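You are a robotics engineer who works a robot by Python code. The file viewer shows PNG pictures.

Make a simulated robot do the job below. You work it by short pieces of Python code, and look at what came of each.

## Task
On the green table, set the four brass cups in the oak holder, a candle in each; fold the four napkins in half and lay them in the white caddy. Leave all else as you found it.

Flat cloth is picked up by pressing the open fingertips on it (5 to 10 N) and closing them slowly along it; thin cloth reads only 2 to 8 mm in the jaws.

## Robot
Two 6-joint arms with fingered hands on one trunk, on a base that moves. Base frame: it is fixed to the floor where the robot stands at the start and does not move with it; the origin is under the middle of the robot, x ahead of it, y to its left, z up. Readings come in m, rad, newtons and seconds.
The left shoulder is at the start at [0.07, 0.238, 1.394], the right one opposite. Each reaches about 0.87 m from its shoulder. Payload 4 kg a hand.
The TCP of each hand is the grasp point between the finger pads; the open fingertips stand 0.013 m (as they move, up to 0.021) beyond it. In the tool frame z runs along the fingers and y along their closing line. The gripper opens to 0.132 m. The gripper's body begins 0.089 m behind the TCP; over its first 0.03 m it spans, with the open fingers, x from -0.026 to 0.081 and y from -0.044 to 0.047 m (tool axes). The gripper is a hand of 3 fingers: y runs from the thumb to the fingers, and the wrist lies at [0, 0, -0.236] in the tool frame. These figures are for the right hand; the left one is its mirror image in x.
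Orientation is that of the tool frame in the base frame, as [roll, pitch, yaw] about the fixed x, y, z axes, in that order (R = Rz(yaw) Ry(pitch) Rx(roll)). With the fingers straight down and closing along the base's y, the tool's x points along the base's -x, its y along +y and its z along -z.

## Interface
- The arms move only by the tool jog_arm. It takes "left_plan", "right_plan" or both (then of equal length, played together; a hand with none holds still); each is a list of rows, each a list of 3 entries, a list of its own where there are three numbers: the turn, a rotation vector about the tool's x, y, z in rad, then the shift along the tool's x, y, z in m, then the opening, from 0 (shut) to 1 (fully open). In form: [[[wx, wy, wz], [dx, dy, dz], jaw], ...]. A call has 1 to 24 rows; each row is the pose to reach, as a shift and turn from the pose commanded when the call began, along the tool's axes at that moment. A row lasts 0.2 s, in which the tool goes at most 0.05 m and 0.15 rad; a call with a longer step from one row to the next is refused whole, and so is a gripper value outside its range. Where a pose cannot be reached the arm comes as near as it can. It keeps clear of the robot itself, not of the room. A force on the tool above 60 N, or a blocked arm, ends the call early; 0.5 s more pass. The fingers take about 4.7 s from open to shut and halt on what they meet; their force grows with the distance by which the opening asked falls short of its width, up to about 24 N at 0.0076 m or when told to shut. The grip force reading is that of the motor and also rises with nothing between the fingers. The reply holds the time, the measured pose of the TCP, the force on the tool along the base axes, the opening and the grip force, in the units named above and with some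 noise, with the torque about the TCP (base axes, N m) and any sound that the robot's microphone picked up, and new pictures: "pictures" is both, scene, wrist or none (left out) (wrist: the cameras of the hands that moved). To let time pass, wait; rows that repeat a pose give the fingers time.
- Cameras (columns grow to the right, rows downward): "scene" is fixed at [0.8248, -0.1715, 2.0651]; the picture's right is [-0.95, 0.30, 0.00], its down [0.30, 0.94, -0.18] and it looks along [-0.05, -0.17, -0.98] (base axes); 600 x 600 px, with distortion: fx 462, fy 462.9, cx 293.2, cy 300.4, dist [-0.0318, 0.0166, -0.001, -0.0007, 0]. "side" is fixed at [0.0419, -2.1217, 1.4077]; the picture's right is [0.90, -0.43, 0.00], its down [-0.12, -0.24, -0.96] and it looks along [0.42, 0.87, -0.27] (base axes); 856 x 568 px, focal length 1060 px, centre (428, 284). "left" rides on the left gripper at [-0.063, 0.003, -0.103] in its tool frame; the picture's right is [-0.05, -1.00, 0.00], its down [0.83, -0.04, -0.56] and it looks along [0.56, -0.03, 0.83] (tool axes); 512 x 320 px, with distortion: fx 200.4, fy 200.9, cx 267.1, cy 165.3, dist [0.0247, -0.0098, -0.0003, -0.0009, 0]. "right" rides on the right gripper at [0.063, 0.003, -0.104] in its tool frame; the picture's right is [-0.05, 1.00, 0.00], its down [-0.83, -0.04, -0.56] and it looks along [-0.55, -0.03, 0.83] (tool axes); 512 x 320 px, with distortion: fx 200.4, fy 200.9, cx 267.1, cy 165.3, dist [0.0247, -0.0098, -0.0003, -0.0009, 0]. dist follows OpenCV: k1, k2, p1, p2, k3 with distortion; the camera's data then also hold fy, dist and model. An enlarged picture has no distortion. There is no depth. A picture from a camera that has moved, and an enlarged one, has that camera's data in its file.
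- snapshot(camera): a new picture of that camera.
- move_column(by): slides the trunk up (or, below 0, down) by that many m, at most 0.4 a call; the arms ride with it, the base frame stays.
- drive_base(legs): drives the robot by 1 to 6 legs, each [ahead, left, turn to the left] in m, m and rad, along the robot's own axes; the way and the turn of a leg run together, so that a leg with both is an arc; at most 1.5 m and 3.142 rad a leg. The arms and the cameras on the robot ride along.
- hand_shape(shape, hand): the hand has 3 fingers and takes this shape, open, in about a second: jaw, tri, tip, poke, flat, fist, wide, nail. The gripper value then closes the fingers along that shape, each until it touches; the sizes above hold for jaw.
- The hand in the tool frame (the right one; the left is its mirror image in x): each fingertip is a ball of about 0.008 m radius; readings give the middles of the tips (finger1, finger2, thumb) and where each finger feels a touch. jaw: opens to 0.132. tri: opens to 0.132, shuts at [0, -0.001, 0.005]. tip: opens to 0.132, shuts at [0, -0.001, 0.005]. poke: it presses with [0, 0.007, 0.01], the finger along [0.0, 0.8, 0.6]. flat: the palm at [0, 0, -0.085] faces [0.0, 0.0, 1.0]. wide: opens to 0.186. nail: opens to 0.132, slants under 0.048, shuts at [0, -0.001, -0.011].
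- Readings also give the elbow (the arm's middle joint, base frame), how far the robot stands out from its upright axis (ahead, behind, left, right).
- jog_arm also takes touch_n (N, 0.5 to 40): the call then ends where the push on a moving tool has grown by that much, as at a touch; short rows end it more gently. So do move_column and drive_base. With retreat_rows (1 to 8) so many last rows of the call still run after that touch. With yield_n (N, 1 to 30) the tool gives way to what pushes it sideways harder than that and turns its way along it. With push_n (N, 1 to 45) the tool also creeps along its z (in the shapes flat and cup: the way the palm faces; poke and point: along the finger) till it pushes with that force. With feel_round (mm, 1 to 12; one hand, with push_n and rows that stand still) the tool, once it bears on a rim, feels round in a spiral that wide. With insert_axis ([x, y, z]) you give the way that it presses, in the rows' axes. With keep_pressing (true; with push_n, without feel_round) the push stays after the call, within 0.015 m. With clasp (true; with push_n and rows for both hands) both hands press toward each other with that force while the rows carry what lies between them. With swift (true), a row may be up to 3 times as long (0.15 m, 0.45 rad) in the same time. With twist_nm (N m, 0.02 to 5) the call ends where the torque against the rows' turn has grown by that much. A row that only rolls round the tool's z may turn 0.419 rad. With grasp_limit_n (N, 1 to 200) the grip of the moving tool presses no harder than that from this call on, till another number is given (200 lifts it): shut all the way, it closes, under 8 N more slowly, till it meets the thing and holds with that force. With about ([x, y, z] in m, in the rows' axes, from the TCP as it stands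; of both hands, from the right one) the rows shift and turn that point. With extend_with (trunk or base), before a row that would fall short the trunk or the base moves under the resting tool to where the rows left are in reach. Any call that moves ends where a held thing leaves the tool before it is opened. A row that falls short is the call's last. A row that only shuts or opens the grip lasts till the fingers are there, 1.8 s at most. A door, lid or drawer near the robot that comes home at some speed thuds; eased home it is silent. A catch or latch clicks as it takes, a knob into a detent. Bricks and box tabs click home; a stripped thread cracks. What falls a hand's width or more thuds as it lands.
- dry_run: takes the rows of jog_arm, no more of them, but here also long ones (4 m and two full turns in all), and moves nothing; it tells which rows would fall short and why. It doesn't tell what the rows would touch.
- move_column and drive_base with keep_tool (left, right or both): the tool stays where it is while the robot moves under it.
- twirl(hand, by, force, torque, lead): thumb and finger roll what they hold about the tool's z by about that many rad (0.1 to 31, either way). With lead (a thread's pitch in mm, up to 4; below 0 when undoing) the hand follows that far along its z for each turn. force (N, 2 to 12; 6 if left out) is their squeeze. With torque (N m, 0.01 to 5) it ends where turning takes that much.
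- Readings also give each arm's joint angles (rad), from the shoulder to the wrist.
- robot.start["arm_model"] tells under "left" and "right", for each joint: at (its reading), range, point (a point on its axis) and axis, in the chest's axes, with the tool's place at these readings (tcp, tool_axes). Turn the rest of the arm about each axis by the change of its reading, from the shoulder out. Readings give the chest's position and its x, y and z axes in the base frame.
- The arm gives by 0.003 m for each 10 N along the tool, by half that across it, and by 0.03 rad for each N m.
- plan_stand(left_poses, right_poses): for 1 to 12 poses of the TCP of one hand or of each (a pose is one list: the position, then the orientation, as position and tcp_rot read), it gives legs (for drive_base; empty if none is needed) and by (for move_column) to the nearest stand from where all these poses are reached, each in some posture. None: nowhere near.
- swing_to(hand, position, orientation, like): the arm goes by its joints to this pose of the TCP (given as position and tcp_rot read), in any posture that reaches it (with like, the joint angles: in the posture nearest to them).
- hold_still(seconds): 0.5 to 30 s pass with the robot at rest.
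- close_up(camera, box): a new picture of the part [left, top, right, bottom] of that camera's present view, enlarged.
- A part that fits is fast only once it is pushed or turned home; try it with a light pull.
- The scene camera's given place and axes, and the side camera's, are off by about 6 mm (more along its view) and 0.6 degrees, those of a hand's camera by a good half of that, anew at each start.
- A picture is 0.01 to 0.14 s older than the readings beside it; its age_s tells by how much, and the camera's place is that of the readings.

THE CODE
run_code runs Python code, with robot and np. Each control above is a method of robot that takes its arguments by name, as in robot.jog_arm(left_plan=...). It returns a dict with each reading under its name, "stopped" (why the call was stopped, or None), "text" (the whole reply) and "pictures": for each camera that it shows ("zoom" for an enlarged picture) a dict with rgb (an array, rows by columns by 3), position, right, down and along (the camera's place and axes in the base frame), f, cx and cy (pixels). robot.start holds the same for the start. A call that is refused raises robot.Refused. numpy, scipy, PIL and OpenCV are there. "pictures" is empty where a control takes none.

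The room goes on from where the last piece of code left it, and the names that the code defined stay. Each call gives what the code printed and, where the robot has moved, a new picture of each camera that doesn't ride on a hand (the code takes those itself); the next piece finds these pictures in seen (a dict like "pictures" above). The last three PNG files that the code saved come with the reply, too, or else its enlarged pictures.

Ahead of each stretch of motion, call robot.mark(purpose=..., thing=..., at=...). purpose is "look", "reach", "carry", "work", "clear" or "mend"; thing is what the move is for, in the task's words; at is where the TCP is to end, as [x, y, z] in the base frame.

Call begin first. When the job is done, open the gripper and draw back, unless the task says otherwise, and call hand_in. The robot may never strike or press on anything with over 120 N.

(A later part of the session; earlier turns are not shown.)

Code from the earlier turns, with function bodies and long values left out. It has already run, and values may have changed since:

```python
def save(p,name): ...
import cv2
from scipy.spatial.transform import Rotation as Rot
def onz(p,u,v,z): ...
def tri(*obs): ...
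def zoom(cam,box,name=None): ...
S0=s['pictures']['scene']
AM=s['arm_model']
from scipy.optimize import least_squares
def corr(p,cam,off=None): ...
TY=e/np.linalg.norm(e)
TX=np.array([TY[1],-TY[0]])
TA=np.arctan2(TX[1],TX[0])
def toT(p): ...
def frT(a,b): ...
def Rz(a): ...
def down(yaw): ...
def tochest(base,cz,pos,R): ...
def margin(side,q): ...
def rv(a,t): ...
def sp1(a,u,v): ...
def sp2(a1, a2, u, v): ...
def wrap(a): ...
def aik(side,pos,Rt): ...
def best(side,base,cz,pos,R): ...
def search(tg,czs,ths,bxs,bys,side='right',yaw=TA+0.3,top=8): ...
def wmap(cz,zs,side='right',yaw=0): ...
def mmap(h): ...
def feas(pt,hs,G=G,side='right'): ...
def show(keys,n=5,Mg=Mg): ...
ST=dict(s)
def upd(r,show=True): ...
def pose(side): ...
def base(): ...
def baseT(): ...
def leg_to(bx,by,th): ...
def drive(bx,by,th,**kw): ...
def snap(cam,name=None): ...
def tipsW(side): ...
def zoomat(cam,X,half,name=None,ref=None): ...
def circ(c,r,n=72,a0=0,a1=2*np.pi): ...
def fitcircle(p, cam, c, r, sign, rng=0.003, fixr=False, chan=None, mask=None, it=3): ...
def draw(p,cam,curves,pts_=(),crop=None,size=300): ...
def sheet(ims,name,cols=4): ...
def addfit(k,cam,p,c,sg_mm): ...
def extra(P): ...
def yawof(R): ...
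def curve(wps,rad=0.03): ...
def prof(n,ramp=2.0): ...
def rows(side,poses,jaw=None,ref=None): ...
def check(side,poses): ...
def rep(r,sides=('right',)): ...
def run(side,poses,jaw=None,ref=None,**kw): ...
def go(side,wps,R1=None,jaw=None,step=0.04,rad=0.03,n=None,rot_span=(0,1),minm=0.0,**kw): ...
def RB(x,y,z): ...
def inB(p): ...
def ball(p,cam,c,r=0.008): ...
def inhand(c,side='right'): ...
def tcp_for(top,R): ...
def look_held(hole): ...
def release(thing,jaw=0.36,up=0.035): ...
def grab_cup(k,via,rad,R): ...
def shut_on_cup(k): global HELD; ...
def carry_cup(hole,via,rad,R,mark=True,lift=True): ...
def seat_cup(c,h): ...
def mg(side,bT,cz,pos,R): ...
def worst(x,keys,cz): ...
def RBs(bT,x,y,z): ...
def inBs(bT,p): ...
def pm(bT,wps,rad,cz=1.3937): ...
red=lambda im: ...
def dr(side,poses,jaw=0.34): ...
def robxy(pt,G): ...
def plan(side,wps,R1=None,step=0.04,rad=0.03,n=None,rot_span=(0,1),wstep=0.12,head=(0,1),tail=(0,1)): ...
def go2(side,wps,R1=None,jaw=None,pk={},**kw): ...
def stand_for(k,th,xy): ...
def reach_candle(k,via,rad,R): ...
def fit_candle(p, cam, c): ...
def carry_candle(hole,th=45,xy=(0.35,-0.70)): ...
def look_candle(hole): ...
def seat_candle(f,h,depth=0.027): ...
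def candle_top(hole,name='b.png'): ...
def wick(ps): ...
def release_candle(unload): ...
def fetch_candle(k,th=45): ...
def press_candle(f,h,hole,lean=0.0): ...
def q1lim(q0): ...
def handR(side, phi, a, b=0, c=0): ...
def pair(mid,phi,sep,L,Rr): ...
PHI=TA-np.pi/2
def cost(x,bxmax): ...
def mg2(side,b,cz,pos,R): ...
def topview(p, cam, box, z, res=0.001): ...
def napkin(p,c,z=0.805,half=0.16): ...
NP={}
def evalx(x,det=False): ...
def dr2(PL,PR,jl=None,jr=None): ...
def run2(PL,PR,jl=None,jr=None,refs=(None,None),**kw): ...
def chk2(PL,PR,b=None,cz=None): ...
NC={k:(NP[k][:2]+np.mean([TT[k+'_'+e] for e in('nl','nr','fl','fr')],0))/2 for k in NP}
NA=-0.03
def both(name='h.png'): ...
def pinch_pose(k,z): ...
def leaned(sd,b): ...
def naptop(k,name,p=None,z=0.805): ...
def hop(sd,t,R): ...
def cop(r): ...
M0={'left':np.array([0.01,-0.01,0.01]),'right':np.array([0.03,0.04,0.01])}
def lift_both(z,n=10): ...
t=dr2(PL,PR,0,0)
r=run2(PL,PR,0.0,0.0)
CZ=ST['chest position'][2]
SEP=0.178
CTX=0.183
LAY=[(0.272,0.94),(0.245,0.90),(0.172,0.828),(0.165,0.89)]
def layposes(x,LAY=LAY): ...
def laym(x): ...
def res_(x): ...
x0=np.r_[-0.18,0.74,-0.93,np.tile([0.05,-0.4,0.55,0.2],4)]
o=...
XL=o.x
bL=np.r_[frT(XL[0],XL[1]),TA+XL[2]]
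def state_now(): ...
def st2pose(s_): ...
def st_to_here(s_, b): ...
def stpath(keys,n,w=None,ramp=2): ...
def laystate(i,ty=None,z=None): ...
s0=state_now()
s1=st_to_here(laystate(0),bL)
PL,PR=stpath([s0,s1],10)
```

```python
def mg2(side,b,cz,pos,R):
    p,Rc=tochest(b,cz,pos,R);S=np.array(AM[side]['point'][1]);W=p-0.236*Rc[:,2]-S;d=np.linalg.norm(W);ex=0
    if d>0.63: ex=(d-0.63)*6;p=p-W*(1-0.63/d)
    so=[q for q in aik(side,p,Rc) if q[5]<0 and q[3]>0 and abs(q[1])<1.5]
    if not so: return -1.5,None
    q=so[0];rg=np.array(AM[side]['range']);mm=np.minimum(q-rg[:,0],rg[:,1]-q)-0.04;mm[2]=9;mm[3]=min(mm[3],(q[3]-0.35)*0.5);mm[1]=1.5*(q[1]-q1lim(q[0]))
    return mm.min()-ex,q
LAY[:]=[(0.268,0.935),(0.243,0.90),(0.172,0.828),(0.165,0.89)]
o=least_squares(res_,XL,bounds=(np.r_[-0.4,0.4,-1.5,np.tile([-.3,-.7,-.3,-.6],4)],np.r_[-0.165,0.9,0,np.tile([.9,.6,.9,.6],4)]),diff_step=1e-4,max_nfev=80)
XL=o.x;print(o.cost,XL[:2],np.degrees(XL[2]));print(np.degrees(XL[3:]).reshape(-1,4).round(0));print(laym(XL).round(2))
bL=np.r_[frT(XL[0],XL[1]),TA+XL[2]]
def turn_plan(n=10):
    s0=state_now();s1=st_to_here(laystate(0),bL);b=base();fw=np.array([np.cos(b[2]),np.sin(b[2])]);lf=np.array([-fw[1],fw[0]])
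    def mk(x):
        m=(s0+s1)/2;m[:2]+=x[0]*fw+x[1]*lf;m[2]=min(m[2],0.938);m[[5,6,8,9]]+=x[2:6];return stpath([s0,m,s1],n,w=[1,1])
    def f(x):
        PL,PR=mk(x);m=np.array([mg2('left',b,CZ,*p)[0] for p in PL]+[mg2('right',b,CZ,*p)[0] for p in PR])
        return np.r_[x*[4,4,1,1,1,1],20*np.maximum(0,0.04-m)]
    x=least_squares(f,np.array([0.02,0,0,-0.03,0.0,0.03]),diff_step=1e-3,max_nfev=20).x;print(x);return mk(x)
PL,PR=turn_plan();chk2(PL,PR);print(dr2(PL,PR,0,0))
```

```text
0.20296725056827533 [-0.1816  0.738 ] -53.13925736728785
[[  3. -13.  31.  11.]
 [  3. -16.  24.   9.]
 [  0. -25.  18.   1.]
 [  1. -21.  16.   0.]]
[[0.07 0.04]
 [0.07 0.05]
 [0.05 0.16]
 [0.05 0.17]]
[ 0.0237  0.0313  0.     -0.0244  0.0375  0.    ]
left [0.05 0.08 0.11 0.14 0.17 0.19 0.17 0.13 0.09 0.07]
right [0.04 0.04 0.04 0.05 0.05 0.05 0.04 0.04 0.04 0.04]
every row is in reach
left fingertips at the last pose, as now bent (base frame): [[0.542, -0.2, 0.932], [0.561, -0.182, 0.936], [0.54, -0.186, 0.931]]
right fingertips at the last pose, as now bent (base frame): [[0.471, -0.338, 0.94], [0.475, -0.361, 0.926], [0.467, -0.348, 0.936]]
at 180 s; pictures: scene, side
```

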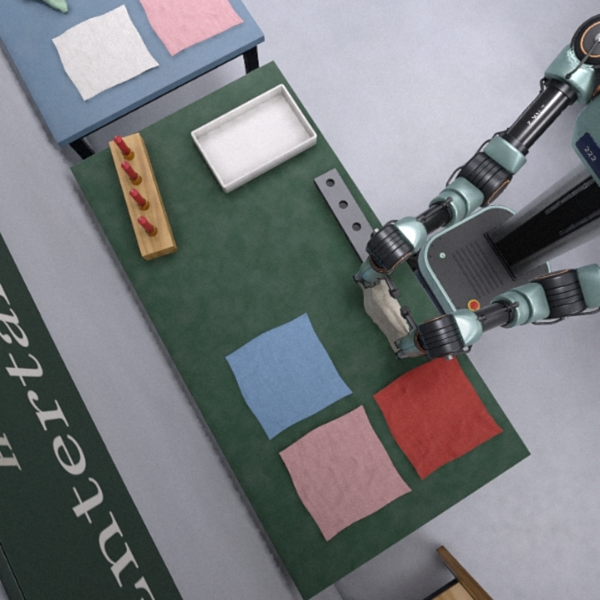

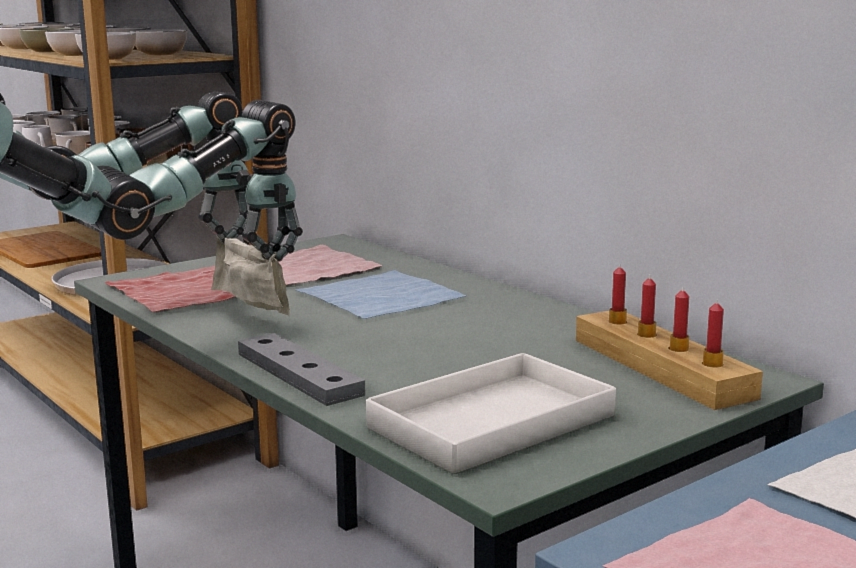

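```python
robot.mark(purpose='carry',thing='napkin',at=[*map(float,frT(CTX,0.172)),0.828])
r=run2(PL,PR,0.0,0.0)
if r['stopped'] is None:
    r=drive(XL[0],XL[1],np.degrees(XL[2]));rep(r,('left','right'))
s_=state_now();print(toT(s_),s_[2:],PHI)
HL,HR=both()
CM=np.r_[frT(CTX,0.22),0.86]
zoomat('side',CM,95,'b.png')
zoomat('scene',CM,80,'a.png')
```

```text
left t 182.7 stop None pos [0.5509, -0.191, 0.935] rot [2.915, 0.052, 1.119] F [-0.7, -1.2, -0.4] w 0.0099 gf 24.2
right t 182.7 stop None pos [0.4726, -0.3508, 0.9349] rot [-2.95, -0.543, 1.128] F [1.3, 1.5, -0.2] w 0.0061 gf 24.4
    {"left joints allow a turn about the tool's z of": [2.443, -3.491], "right joints allow a turn about the tool's z of": [2.094, -3.84]}
drive None [ -0.1765   0.7356 -52.738 ] t 185.6
left t 185.6 stop None pos [0.804, -0.7972, 0.9366] rot [2.913, 0.051, 0.236] F [-1.9, -0.6, 0.0] w 0.0099 gf 23.9
right t 185.6 stop None pos [0.6312, -0.8372, 0.936] rot [-2.944, -0.545, 0.239] F [2.6, 0.1, -0.3] w 0.0061 gf 24.0
[0.189  0.2737] [ 0.9363 -1.3433  0.1774  0.049  -0.229   0.0087  0.543   0.2036  0.0101] -1.3433439575567963
at 186 s; pictures: scene, side, h.png, b.png, a.png
```

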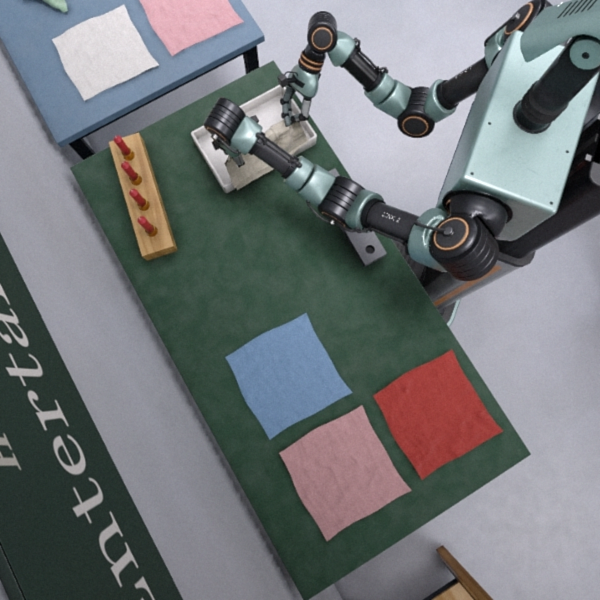

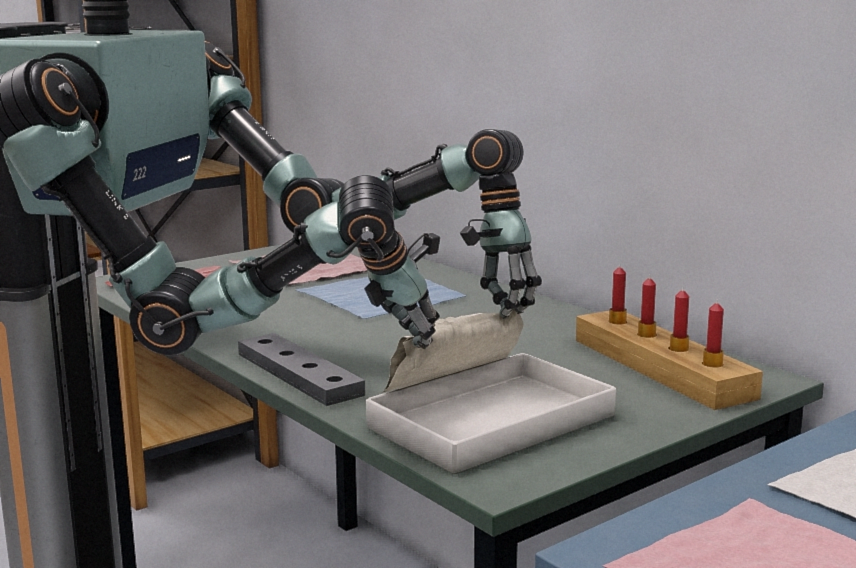

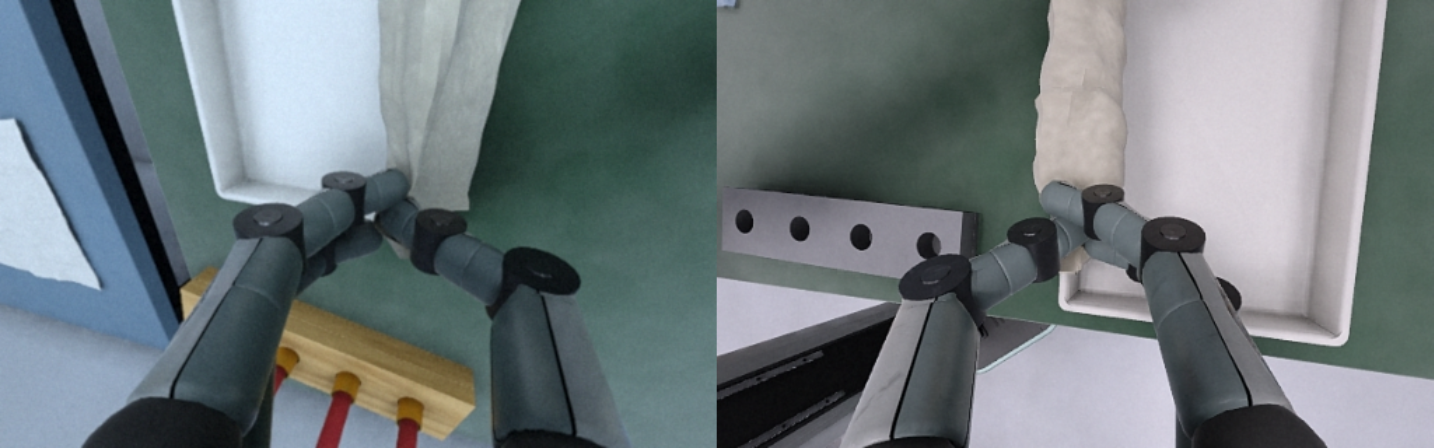

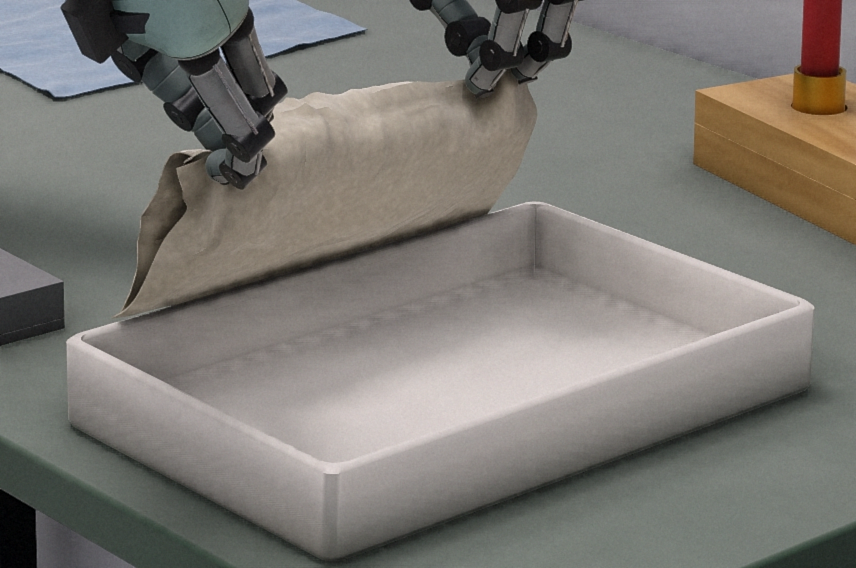

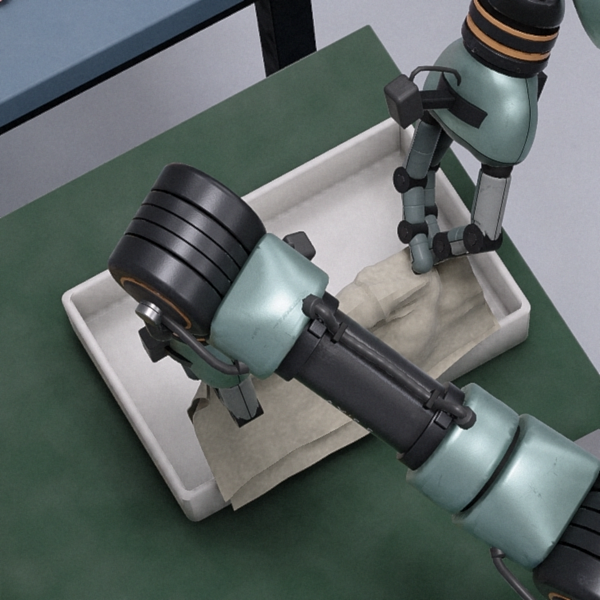

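```python
def lay_plan(ty,z,n=12,ctx=0.0,sep=0.175):
    s0=state_now();k1=laystate(1,ty+0.068,z+0.074);k2=(laystate(1)+laystate(2))/2;k2[:2]=frT(CTX,ty+0.03);k2[2]=z+0.04;k3=laystate(2,ty,z)
    k1[2]=min(k1[2],s0[2]-0.015)
    for k in (k1,k2,k3): k[4]=sep;k[:2]+=ctx*TX
    return stpath([s0,k1,k2,k3],n)
PL,PR=lay_plan(0.172,0.829);chk2(PL,PR);t=dr2(PL,PR,0,0);print(t);assert 'every row' in t
r=run2(PL,PR,0.0,0.0)
s_=state_now();print(toT(s_),s_[2:])
def views():
    both();zoomat('side',np.r_[frT(CTX,0.21),0.83],85,'b.png');return zoomat('scene',np.r_[frT(CTX,0.21),0.82],75,'a.png')
views()
```

```text
left [0.05 0.05 0.04 0.04 0.04 0.04 0.05 0.05 0.06 0.07 0.07 0.05]
right [0.02 0.03 0.05 0.07 0.09 0.11 0.13 0.14 0.15 0.16 0.17 0.17]
every row is in reach
left fingertips at the last pose, as now bent (base frame): [[0.808, -0.899, 0.823], [0.833, -0.9, 0.829], [0.819, -0.89, 0.823]]
right fingertips at the last pose, as now bent (base frame): [[0.661, -0.928, 0.83], [0.642, -0.95, 0.823], [0.65, -0.936, 0.829]]
left t 188.5 stop None pos [0.8217, -0.9007, 0.8275] rot [2.717, 0.007, 0.229] F [-2.1, -0.2, 0.7] w 0.0099 gf 23.6
right t 188.5 stop None pos [0.6507, -0.9386, 0.8283] rot [-3.131, -0.319, 0.225] F [1.7, 0.0, 0.4] w 0.0061 gf 23.4
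    {"left joints allow a turn about the tool's z of": [2.443, -3.491], "right joints allow a turn about the tool's z of": [2.269, -3.665]}
[0.184  0.1697] [ 0.8279 -1.3527  0.1751  0.0021 -0.4246  0.0119  0.3189  0.0128  0.0065]
at 188 s; pictures: scene, side, h.png, b.png, a.png
```

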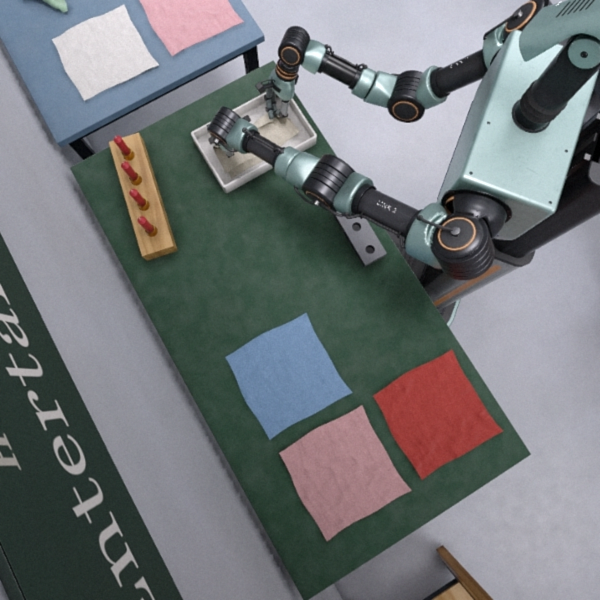

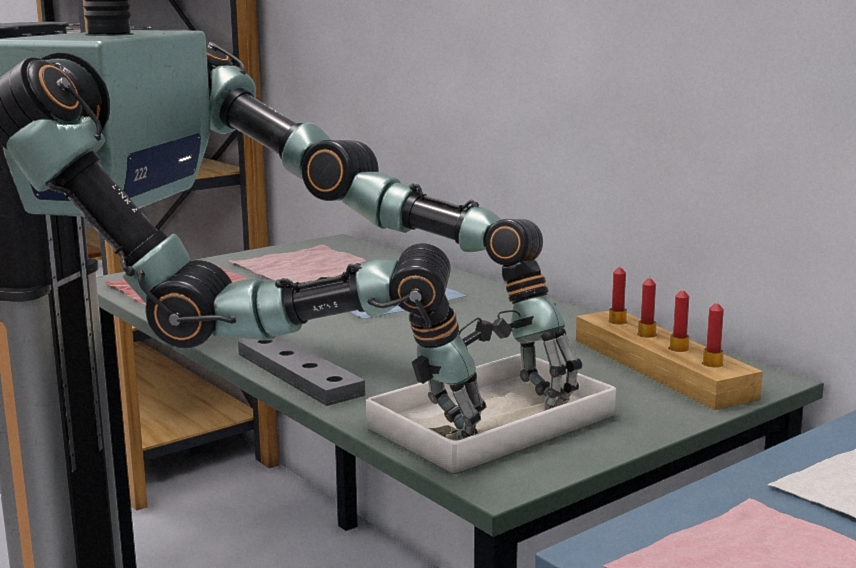

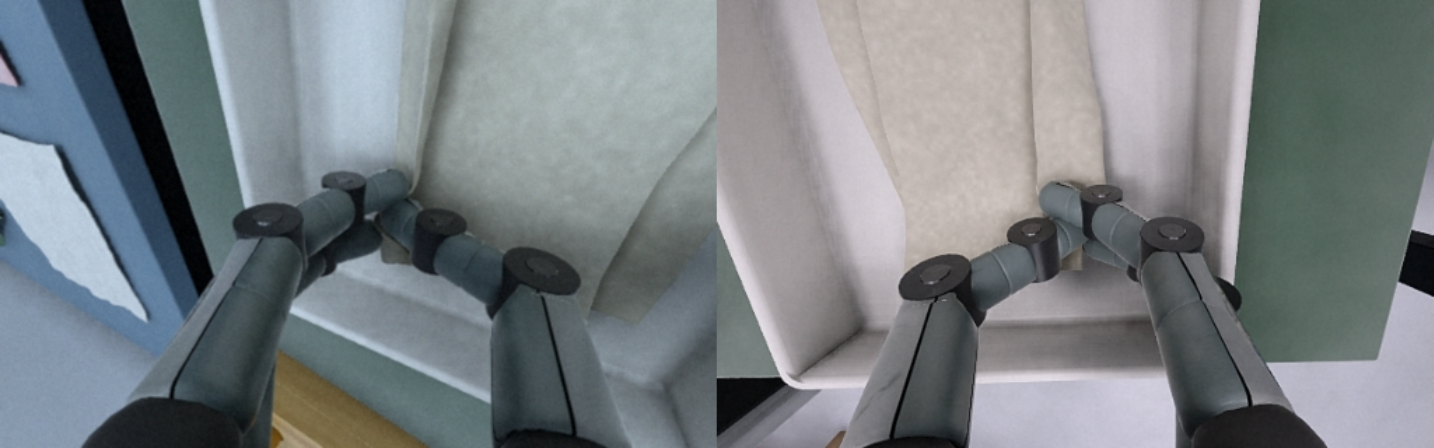

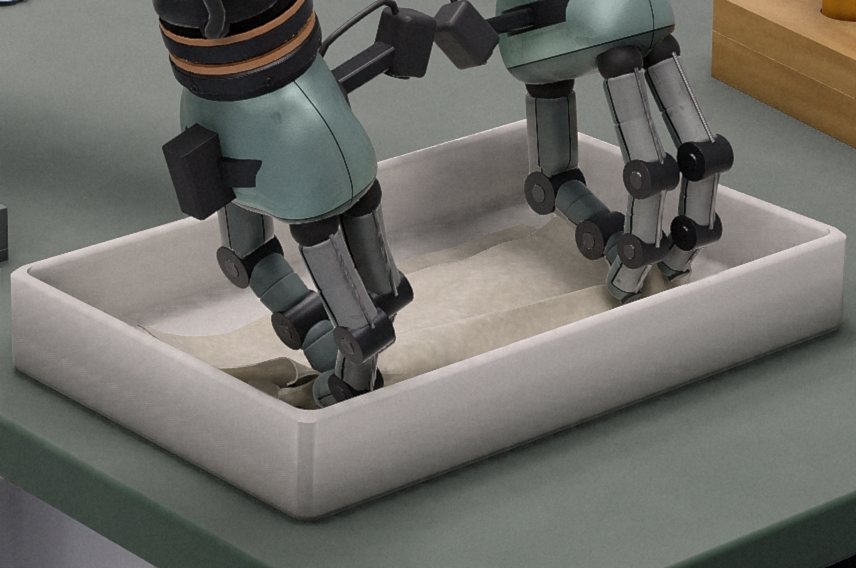

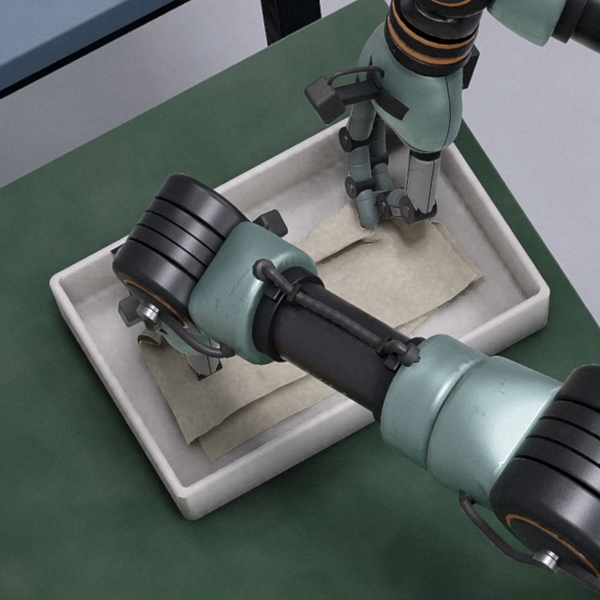

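```python
robot.mark(purpose='clear',thing='napkin',at=[*map(float,frT(CTX,0.17)),0.90])
def shifted(sd,d): p,R=pose(sd);return (p+np.array(d),R)
ds=[[0,0,0.001],[0,0,0.002],[0,0,0.003],[0,0,0.004],[0,0,0.005],[0,0,0.005]]
r=run2([shifted('left',d) for d in ds],[shifted('right',d) for d in ds],0.22,0.22)
print(r['left_fingertips'],r['right_fingertips'])
views()
```

```text
left t 190.8 stop None pos [0.8221, -0.9005, 0.8324] rot [2.719, 0.005, 0.229] F [0.4, 0.2, 1.0] w 0.0296 gf 0.0
right t 190.8 stop None pos [0.6503, -0.9386, 0.8323] rot [-3.131, -0.319, 0.227] F [0.1, -0.3, -0.1] w 0.0304 gf 0.0
    {"left joints allow a turn about the tool's z of": [2.443, -3.491], "right joints allow a turn about the tool's z of": [2.269, -3.665]}
[[-0.0124, 0.0228, 0.005], [0.0123, 0.0225, 0.0053], [0.0004, -0.0249, 0.0052]] [[0.0121, 0.0231, 0.0054], [-0.0123, 0.023, 0.005], [-0.0008, -0.0237, 0.0042]]
at 191 s; pictures: scene, side, h.png, b.png, a.png
```

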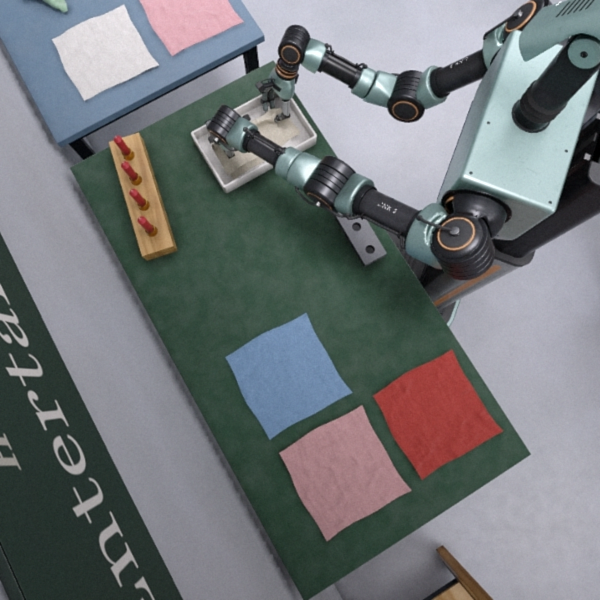

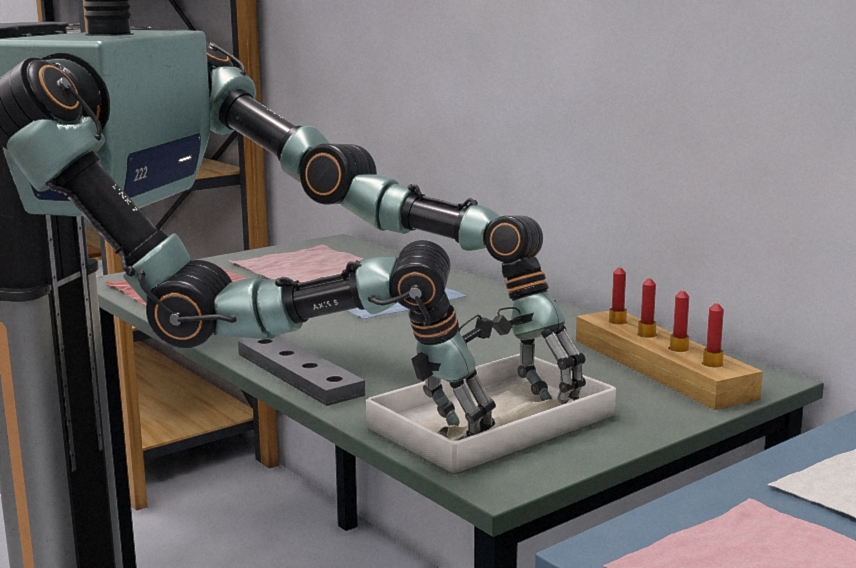

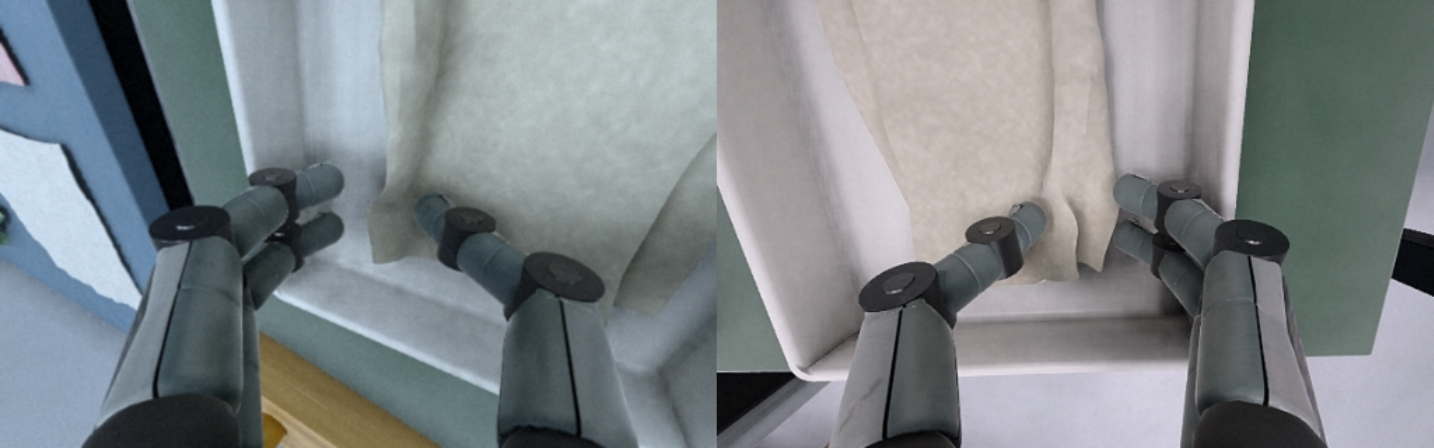

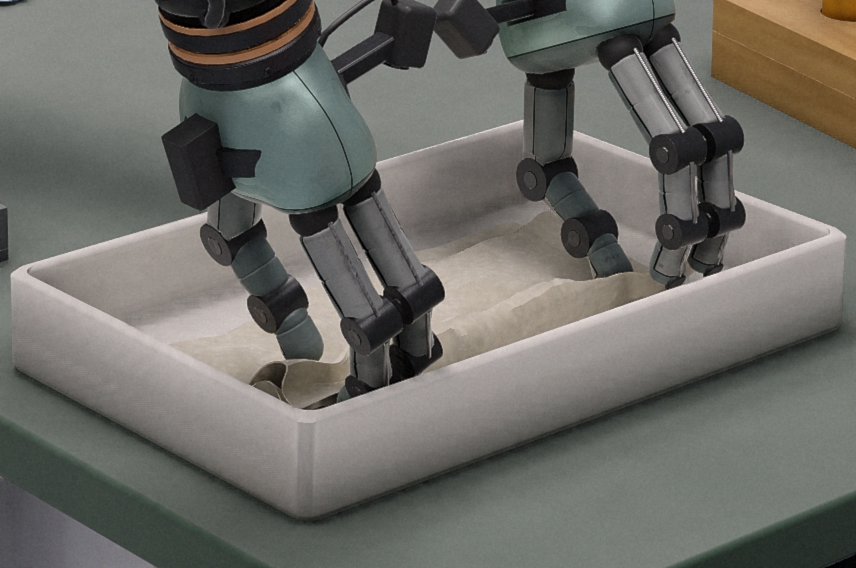

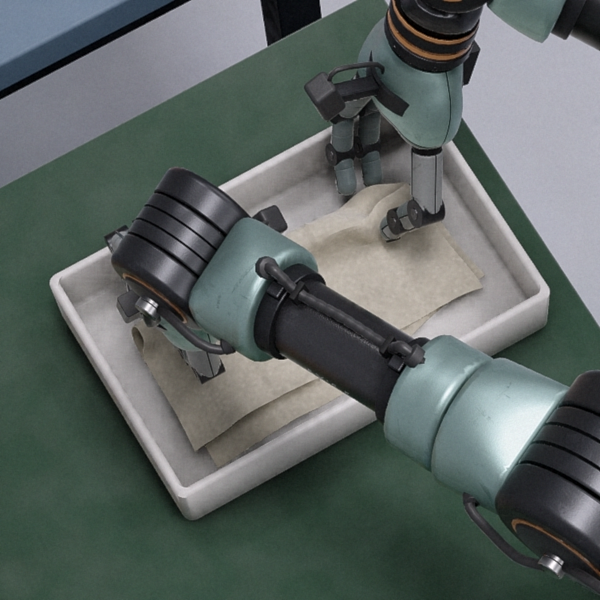

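```python
XR=0.642;A0=0.04;BL_,BR_=-0.004,-0.005
def ready_state(z=0.89):
    return np.r_[RB(XR,0,z),base()[2],0.18,A0,BL_,0,A0,BR_,0]
def withdraw_plan(n=12):
    s0=state_now();k1=laystate(3);k1[:2]=s0[:2]-0.003*TY;k1[2]=max(0.885,s0[2]+0.04);k1[4]=s0[4]
    s2=ready_state(max(0.89,k1[2]));m=(k1+s2)/2;m[3]=k1[3]+wrap(s2[3]-k1[3])/2;m[2]=s2[2]+0.005;m[8]+=0.03
    PL,PR=stpath([s0,k1,m,s2],n,w=[1,0.8,0.8]);J=[0.22]*4+[0.48]*(n-4);return PL,PR,J
PL,PR,J=withdraw_plan();chk2(PL,PR);t=dr2(PL,PR,J,J);print(t);assert 'every row' in t
r=run2(PL,PR,J,J)
views()
```

```text
left [0.05 0.06 0.07 0.07 0.06 0.08 0.06 0.05 0.06 0.07 0.08 0.09]
right [0.17 0.17 0.17 0.17 0.16 0.16 0.14 0.14 0.15 0.12 0.1  0.09]
every row is in reach
left fingertips at the last pose, as now bent (base frame): [[0.818, -0.813, 0.885], [0.833, -0.794, 0.884], [0.789, -0.773, 0.884]]
right fingertips at the last pose, as now bent (base frame): [[0.721, -0.934, 0.886], [0.705, -0.953, 0.885], [0.677, -0.913, 0.886]]
left t 193.6 stop None pos [0.8092, -0.7888, 0.8893] rot [3.133, 0.044, 0.878] F [-0.2, -0.1, -0.2] w 0.0627 gf 0.2
right t 193.6 stop None pos [0.6948, -0.9294, 0.89] rot [-3.14, -0.035, 0.878] F [-0.1, -0.2, 0.0] w 0.0623 gf 0.1
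    {"left joints allow a turn about the tool's z of": [3.142, -2.793], "right joints allow a turn about the tool's z of": [2.793, -3.142]}
at 194 s; pictures: scene, side, h.png, b.png, a.png
```

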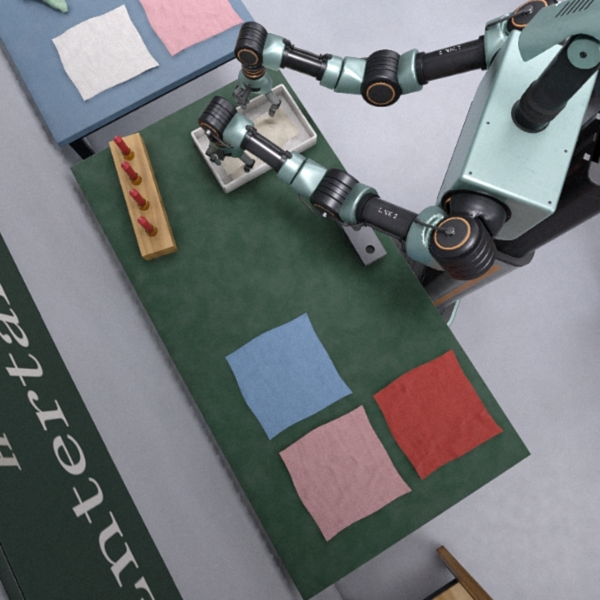

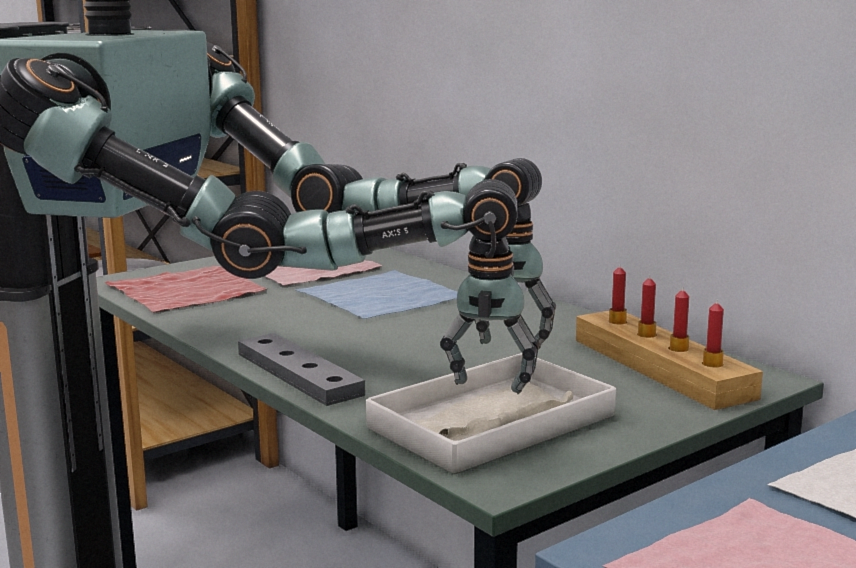

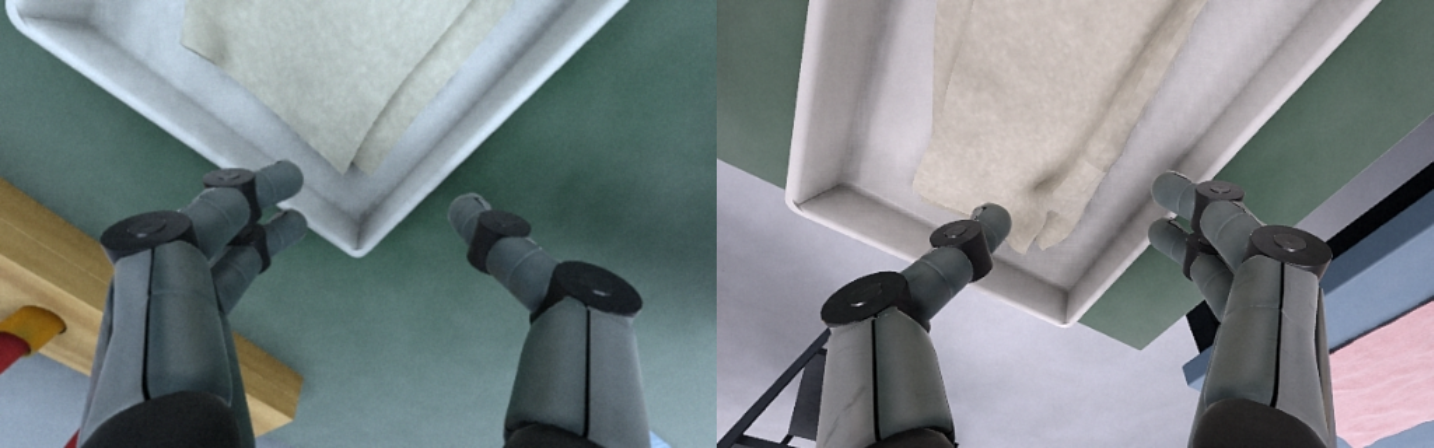

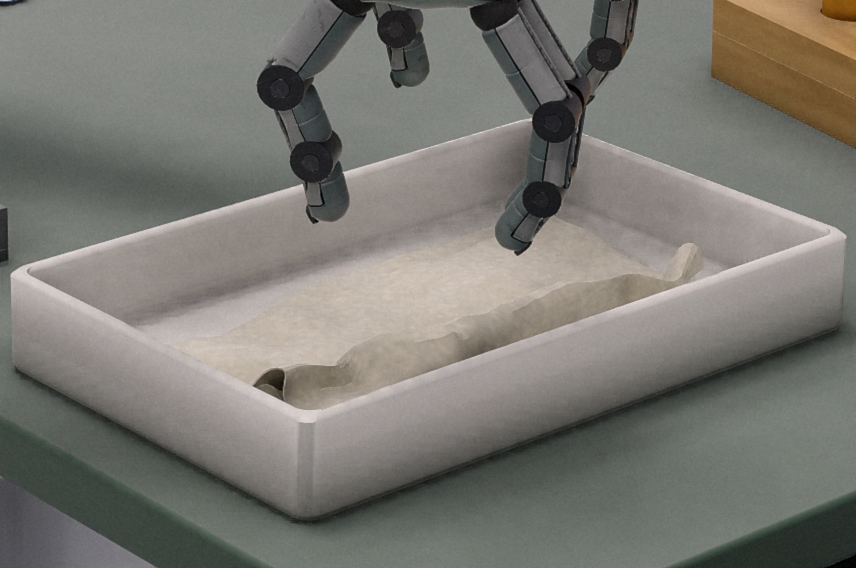

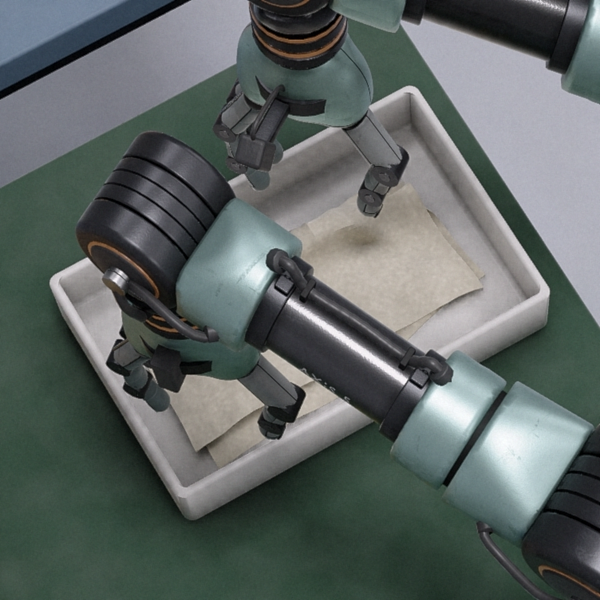

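```python
HL,HR=snap('left'),snap('right');ZC1=zoomat('scene',np.r_[frT(CTX,0.21),0.82],75)
cbox=[0.02,0.35,0.10,0.32]
def grid(im,box,res):
    im=im.copy()
    for t in np.arange(0.10,0.321,0.02):
        u=int(round((box[3]-t)/res));cv2.line(im,(u,0),(u,8),(255,255,0),1);cv2.putText(im,'%d'%round(t*100),(u-8,20),0,0.35,(255,255,0),1)
    return im
save(np.hstack([grid(topview(p,c,cbox,0.81,0.0005)[0],cbox,0.0005) for p,c in ((HL,'left'),(HR,'right'),(ZC1,'scene'))]),'a.png')
print(baseT(),ST['time_s'])
```

```text
[ -0.1762   0.7355 -52.738 ] 193.6
at 194 s; pictures: a.png
```

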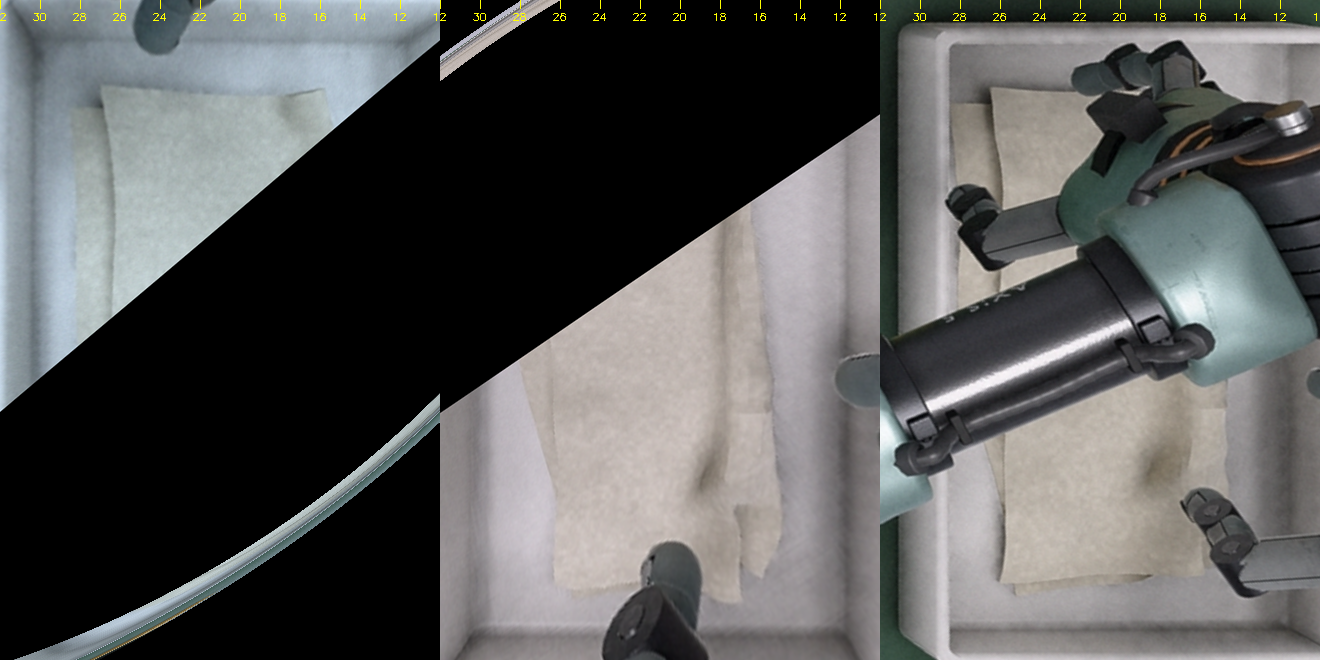

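```python
bT0=(-0.4834,0.8644,-2.0886)
for z in (0.1,0.2,0.28):
    print(z,[inBs(bT0,onz(corr(S0,'scene'),u,v,z)).round(3).tolist() for u,v in ((418,256),(425,240),(455,318),(470,322),(495,206))])
ZN3=zoom('scene',[210,240,520,550])
for k in ('pink','blue','red'):
    o_,im=napkin(ZN3,NC[k]);print(k,o_,o_-NP[k])
zoomat('side',np.r_[frT(0.03,1.32),0.45],200,'a.png')
```

```text
0.1 [[0.184, -0.18], [0.119, -0.228], [0.187, 0.132], [0.14, 0.178], [-0.244, -0.212]]
0.2 [[0.222, -0.169], [0.16, -0.214], [0.225, 0.128], [0.18, 0.171], [-0.184, -0.199]]
0.28 [[0.252, -0.159], [0.192, -0.203], [0.255, 0.124], [0.211, 0.166], [-0.137, -0.188]]
pink [ 0.4497  1.1341 -0.0341  0.2487  0.2491] [-0.0001  0.     -0.0005  0.0001  0.0001]
blue [ 0.4492  0.8433 -0.0358  0.2487  0.2485] [-0.0001  0.0001  0.0001 -0.     -0.    ]
red [ 0.1592  1.1344 -0.0345  0.2485  0.249 ] [-0.      0.     -0.0003 -0.     -0.0001]
at 194 s; pictures: a.png
```

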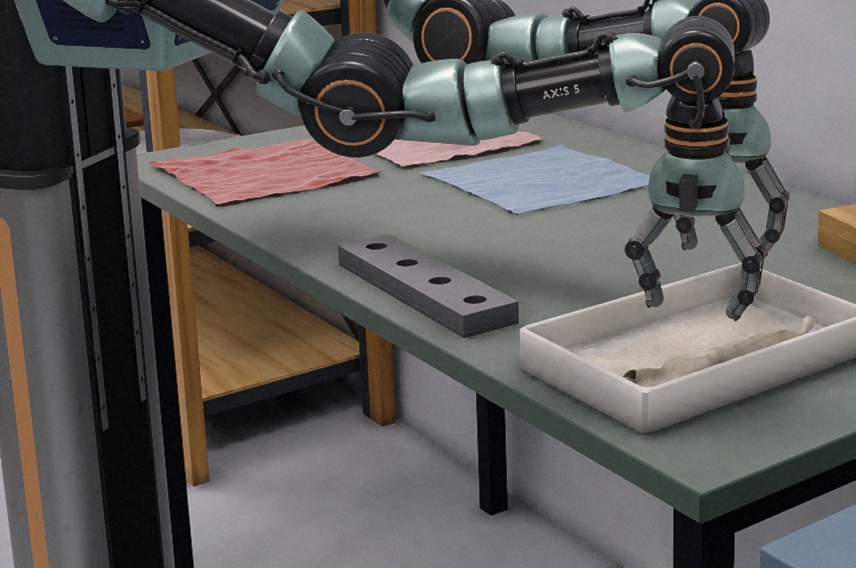

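```python
PSEP=0.186;PA=0.012;PJ=0.43
def pinch_state(k,z,fwd=0.003):
    return np.r_[frT(*(NC[k]+[fwd+0.0007,0])),z,TA+NA,PSEP,PA,BL_,0,PA,BR_,0]
def to_cloth(k):
    s0=state_now();s2=pinch_state(k,0.8185);s1=s2.copy();s1[2]=0.84
    PL,PR=stpath([s0,s1,s2],6,w=[1,0.6]);chk2(PL,PR);t=dr2(PL,PR,PJ,PJ);print(t.split('\n')[0]);assert 'every row' in t
    r=run2(PL,PR,PJ,PJ)
    for sd in('left','right'): M0[sd]=np.array(r[sd+'_moment'])
    robot.mark(purpose='work',thing='napkin',at=[*map(float,frT(*NC[k])),0.815])
    r=run2([pose('left')]*4,[pose('right')]*4,PJ,PJ,push_n=6.5);cop(r)
    for sd in('left','right'): print(sd,toT(pose(sd)[0])-NC[k])
    return r
robot.mark(purpose='reach',thing='napkin',at=[*map(float,frT(*NC['blue'])),0.815])
drive(*(NC['blue']+[0.003,0]-XR*np.array([np.cos(NA),np.sin(NA)])),np.degrees(NA))
r=to_cloth('blue')
def caddy_view(name='c.png',z=0.812):
    p=zoomat('scene',np.r_[frT(CTX,0.21),0.82],75);q=zoomat('side',np.r_[frT(CTX,0.21),0.83],85)
    a=grid(topview(p,'scene',cbox,z,0.0005)[0],cbox,0.0005);b=cv2.resize(q['rgb'],(int(856*a.shape[0]/568),a.shape[0]));save(np.hstack([a,b]),name)
caddy_view();both()
```

```text
drive None [-0.1941  0.8672 -1.5156] t 196.7
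left [0.09 0.09 0.09 0.1  0.11 0.1 ]
right [0.1  0.11 0.11 0.12 0.12 0.13]
every row is in reach
left t 198.8 stop None pos [0.8251, -0.1104, 0.8182] rot [3.138, 0.016, 1.77] F [-0.1, -0.1, 0.4] w 0.057 gf 0.0
right t 198.8 stop None pos [0.8622, -0.2929, 0.8181] rot [3.138, -0.011, 1.772] F [0.1, -0.3, 0.1] w 0.0574 gf 0.0
    {"left joints allow a turn about the tool's z of": [3.142, -2.793], "right joints allow a turn about the tool's z of": [2.793, -3.142]}
left t 200.1 stop None pos [0.8252, -0.111, 0.8144] rot [3.133, 0.016, 1.772] F [-1.1, 0.0, 6.7] w 0.0566 gf 0.1
right t 200.1 stop None pos [0.8631, -0.2926, 0.8144] rot [3.131, -0.009, 1.77] F [-0.6, -0.7, 6.8] w 0.0574 gf 0.0
    {'left_mean force': [-0.53, 0.1, 3.7], 'right_mean force': [0.06, -0.43, 3.52], 'right_touch': [None, None, [-0.0039, -0.0423, 0.0133]], "left joints allow a turn about the tool's z of": [3.142, -2.793], "right joints allow a turn about the tool's z of": [2.793, -3.142]}
left centre of pressure toward the fingers 0.015
right centre of pressure toward the fingers 0.013
left [0.006  0.0924]
right [ 0.002  -0.0931]
at 200 s; pictures: scene, side, c.png, h.png
```

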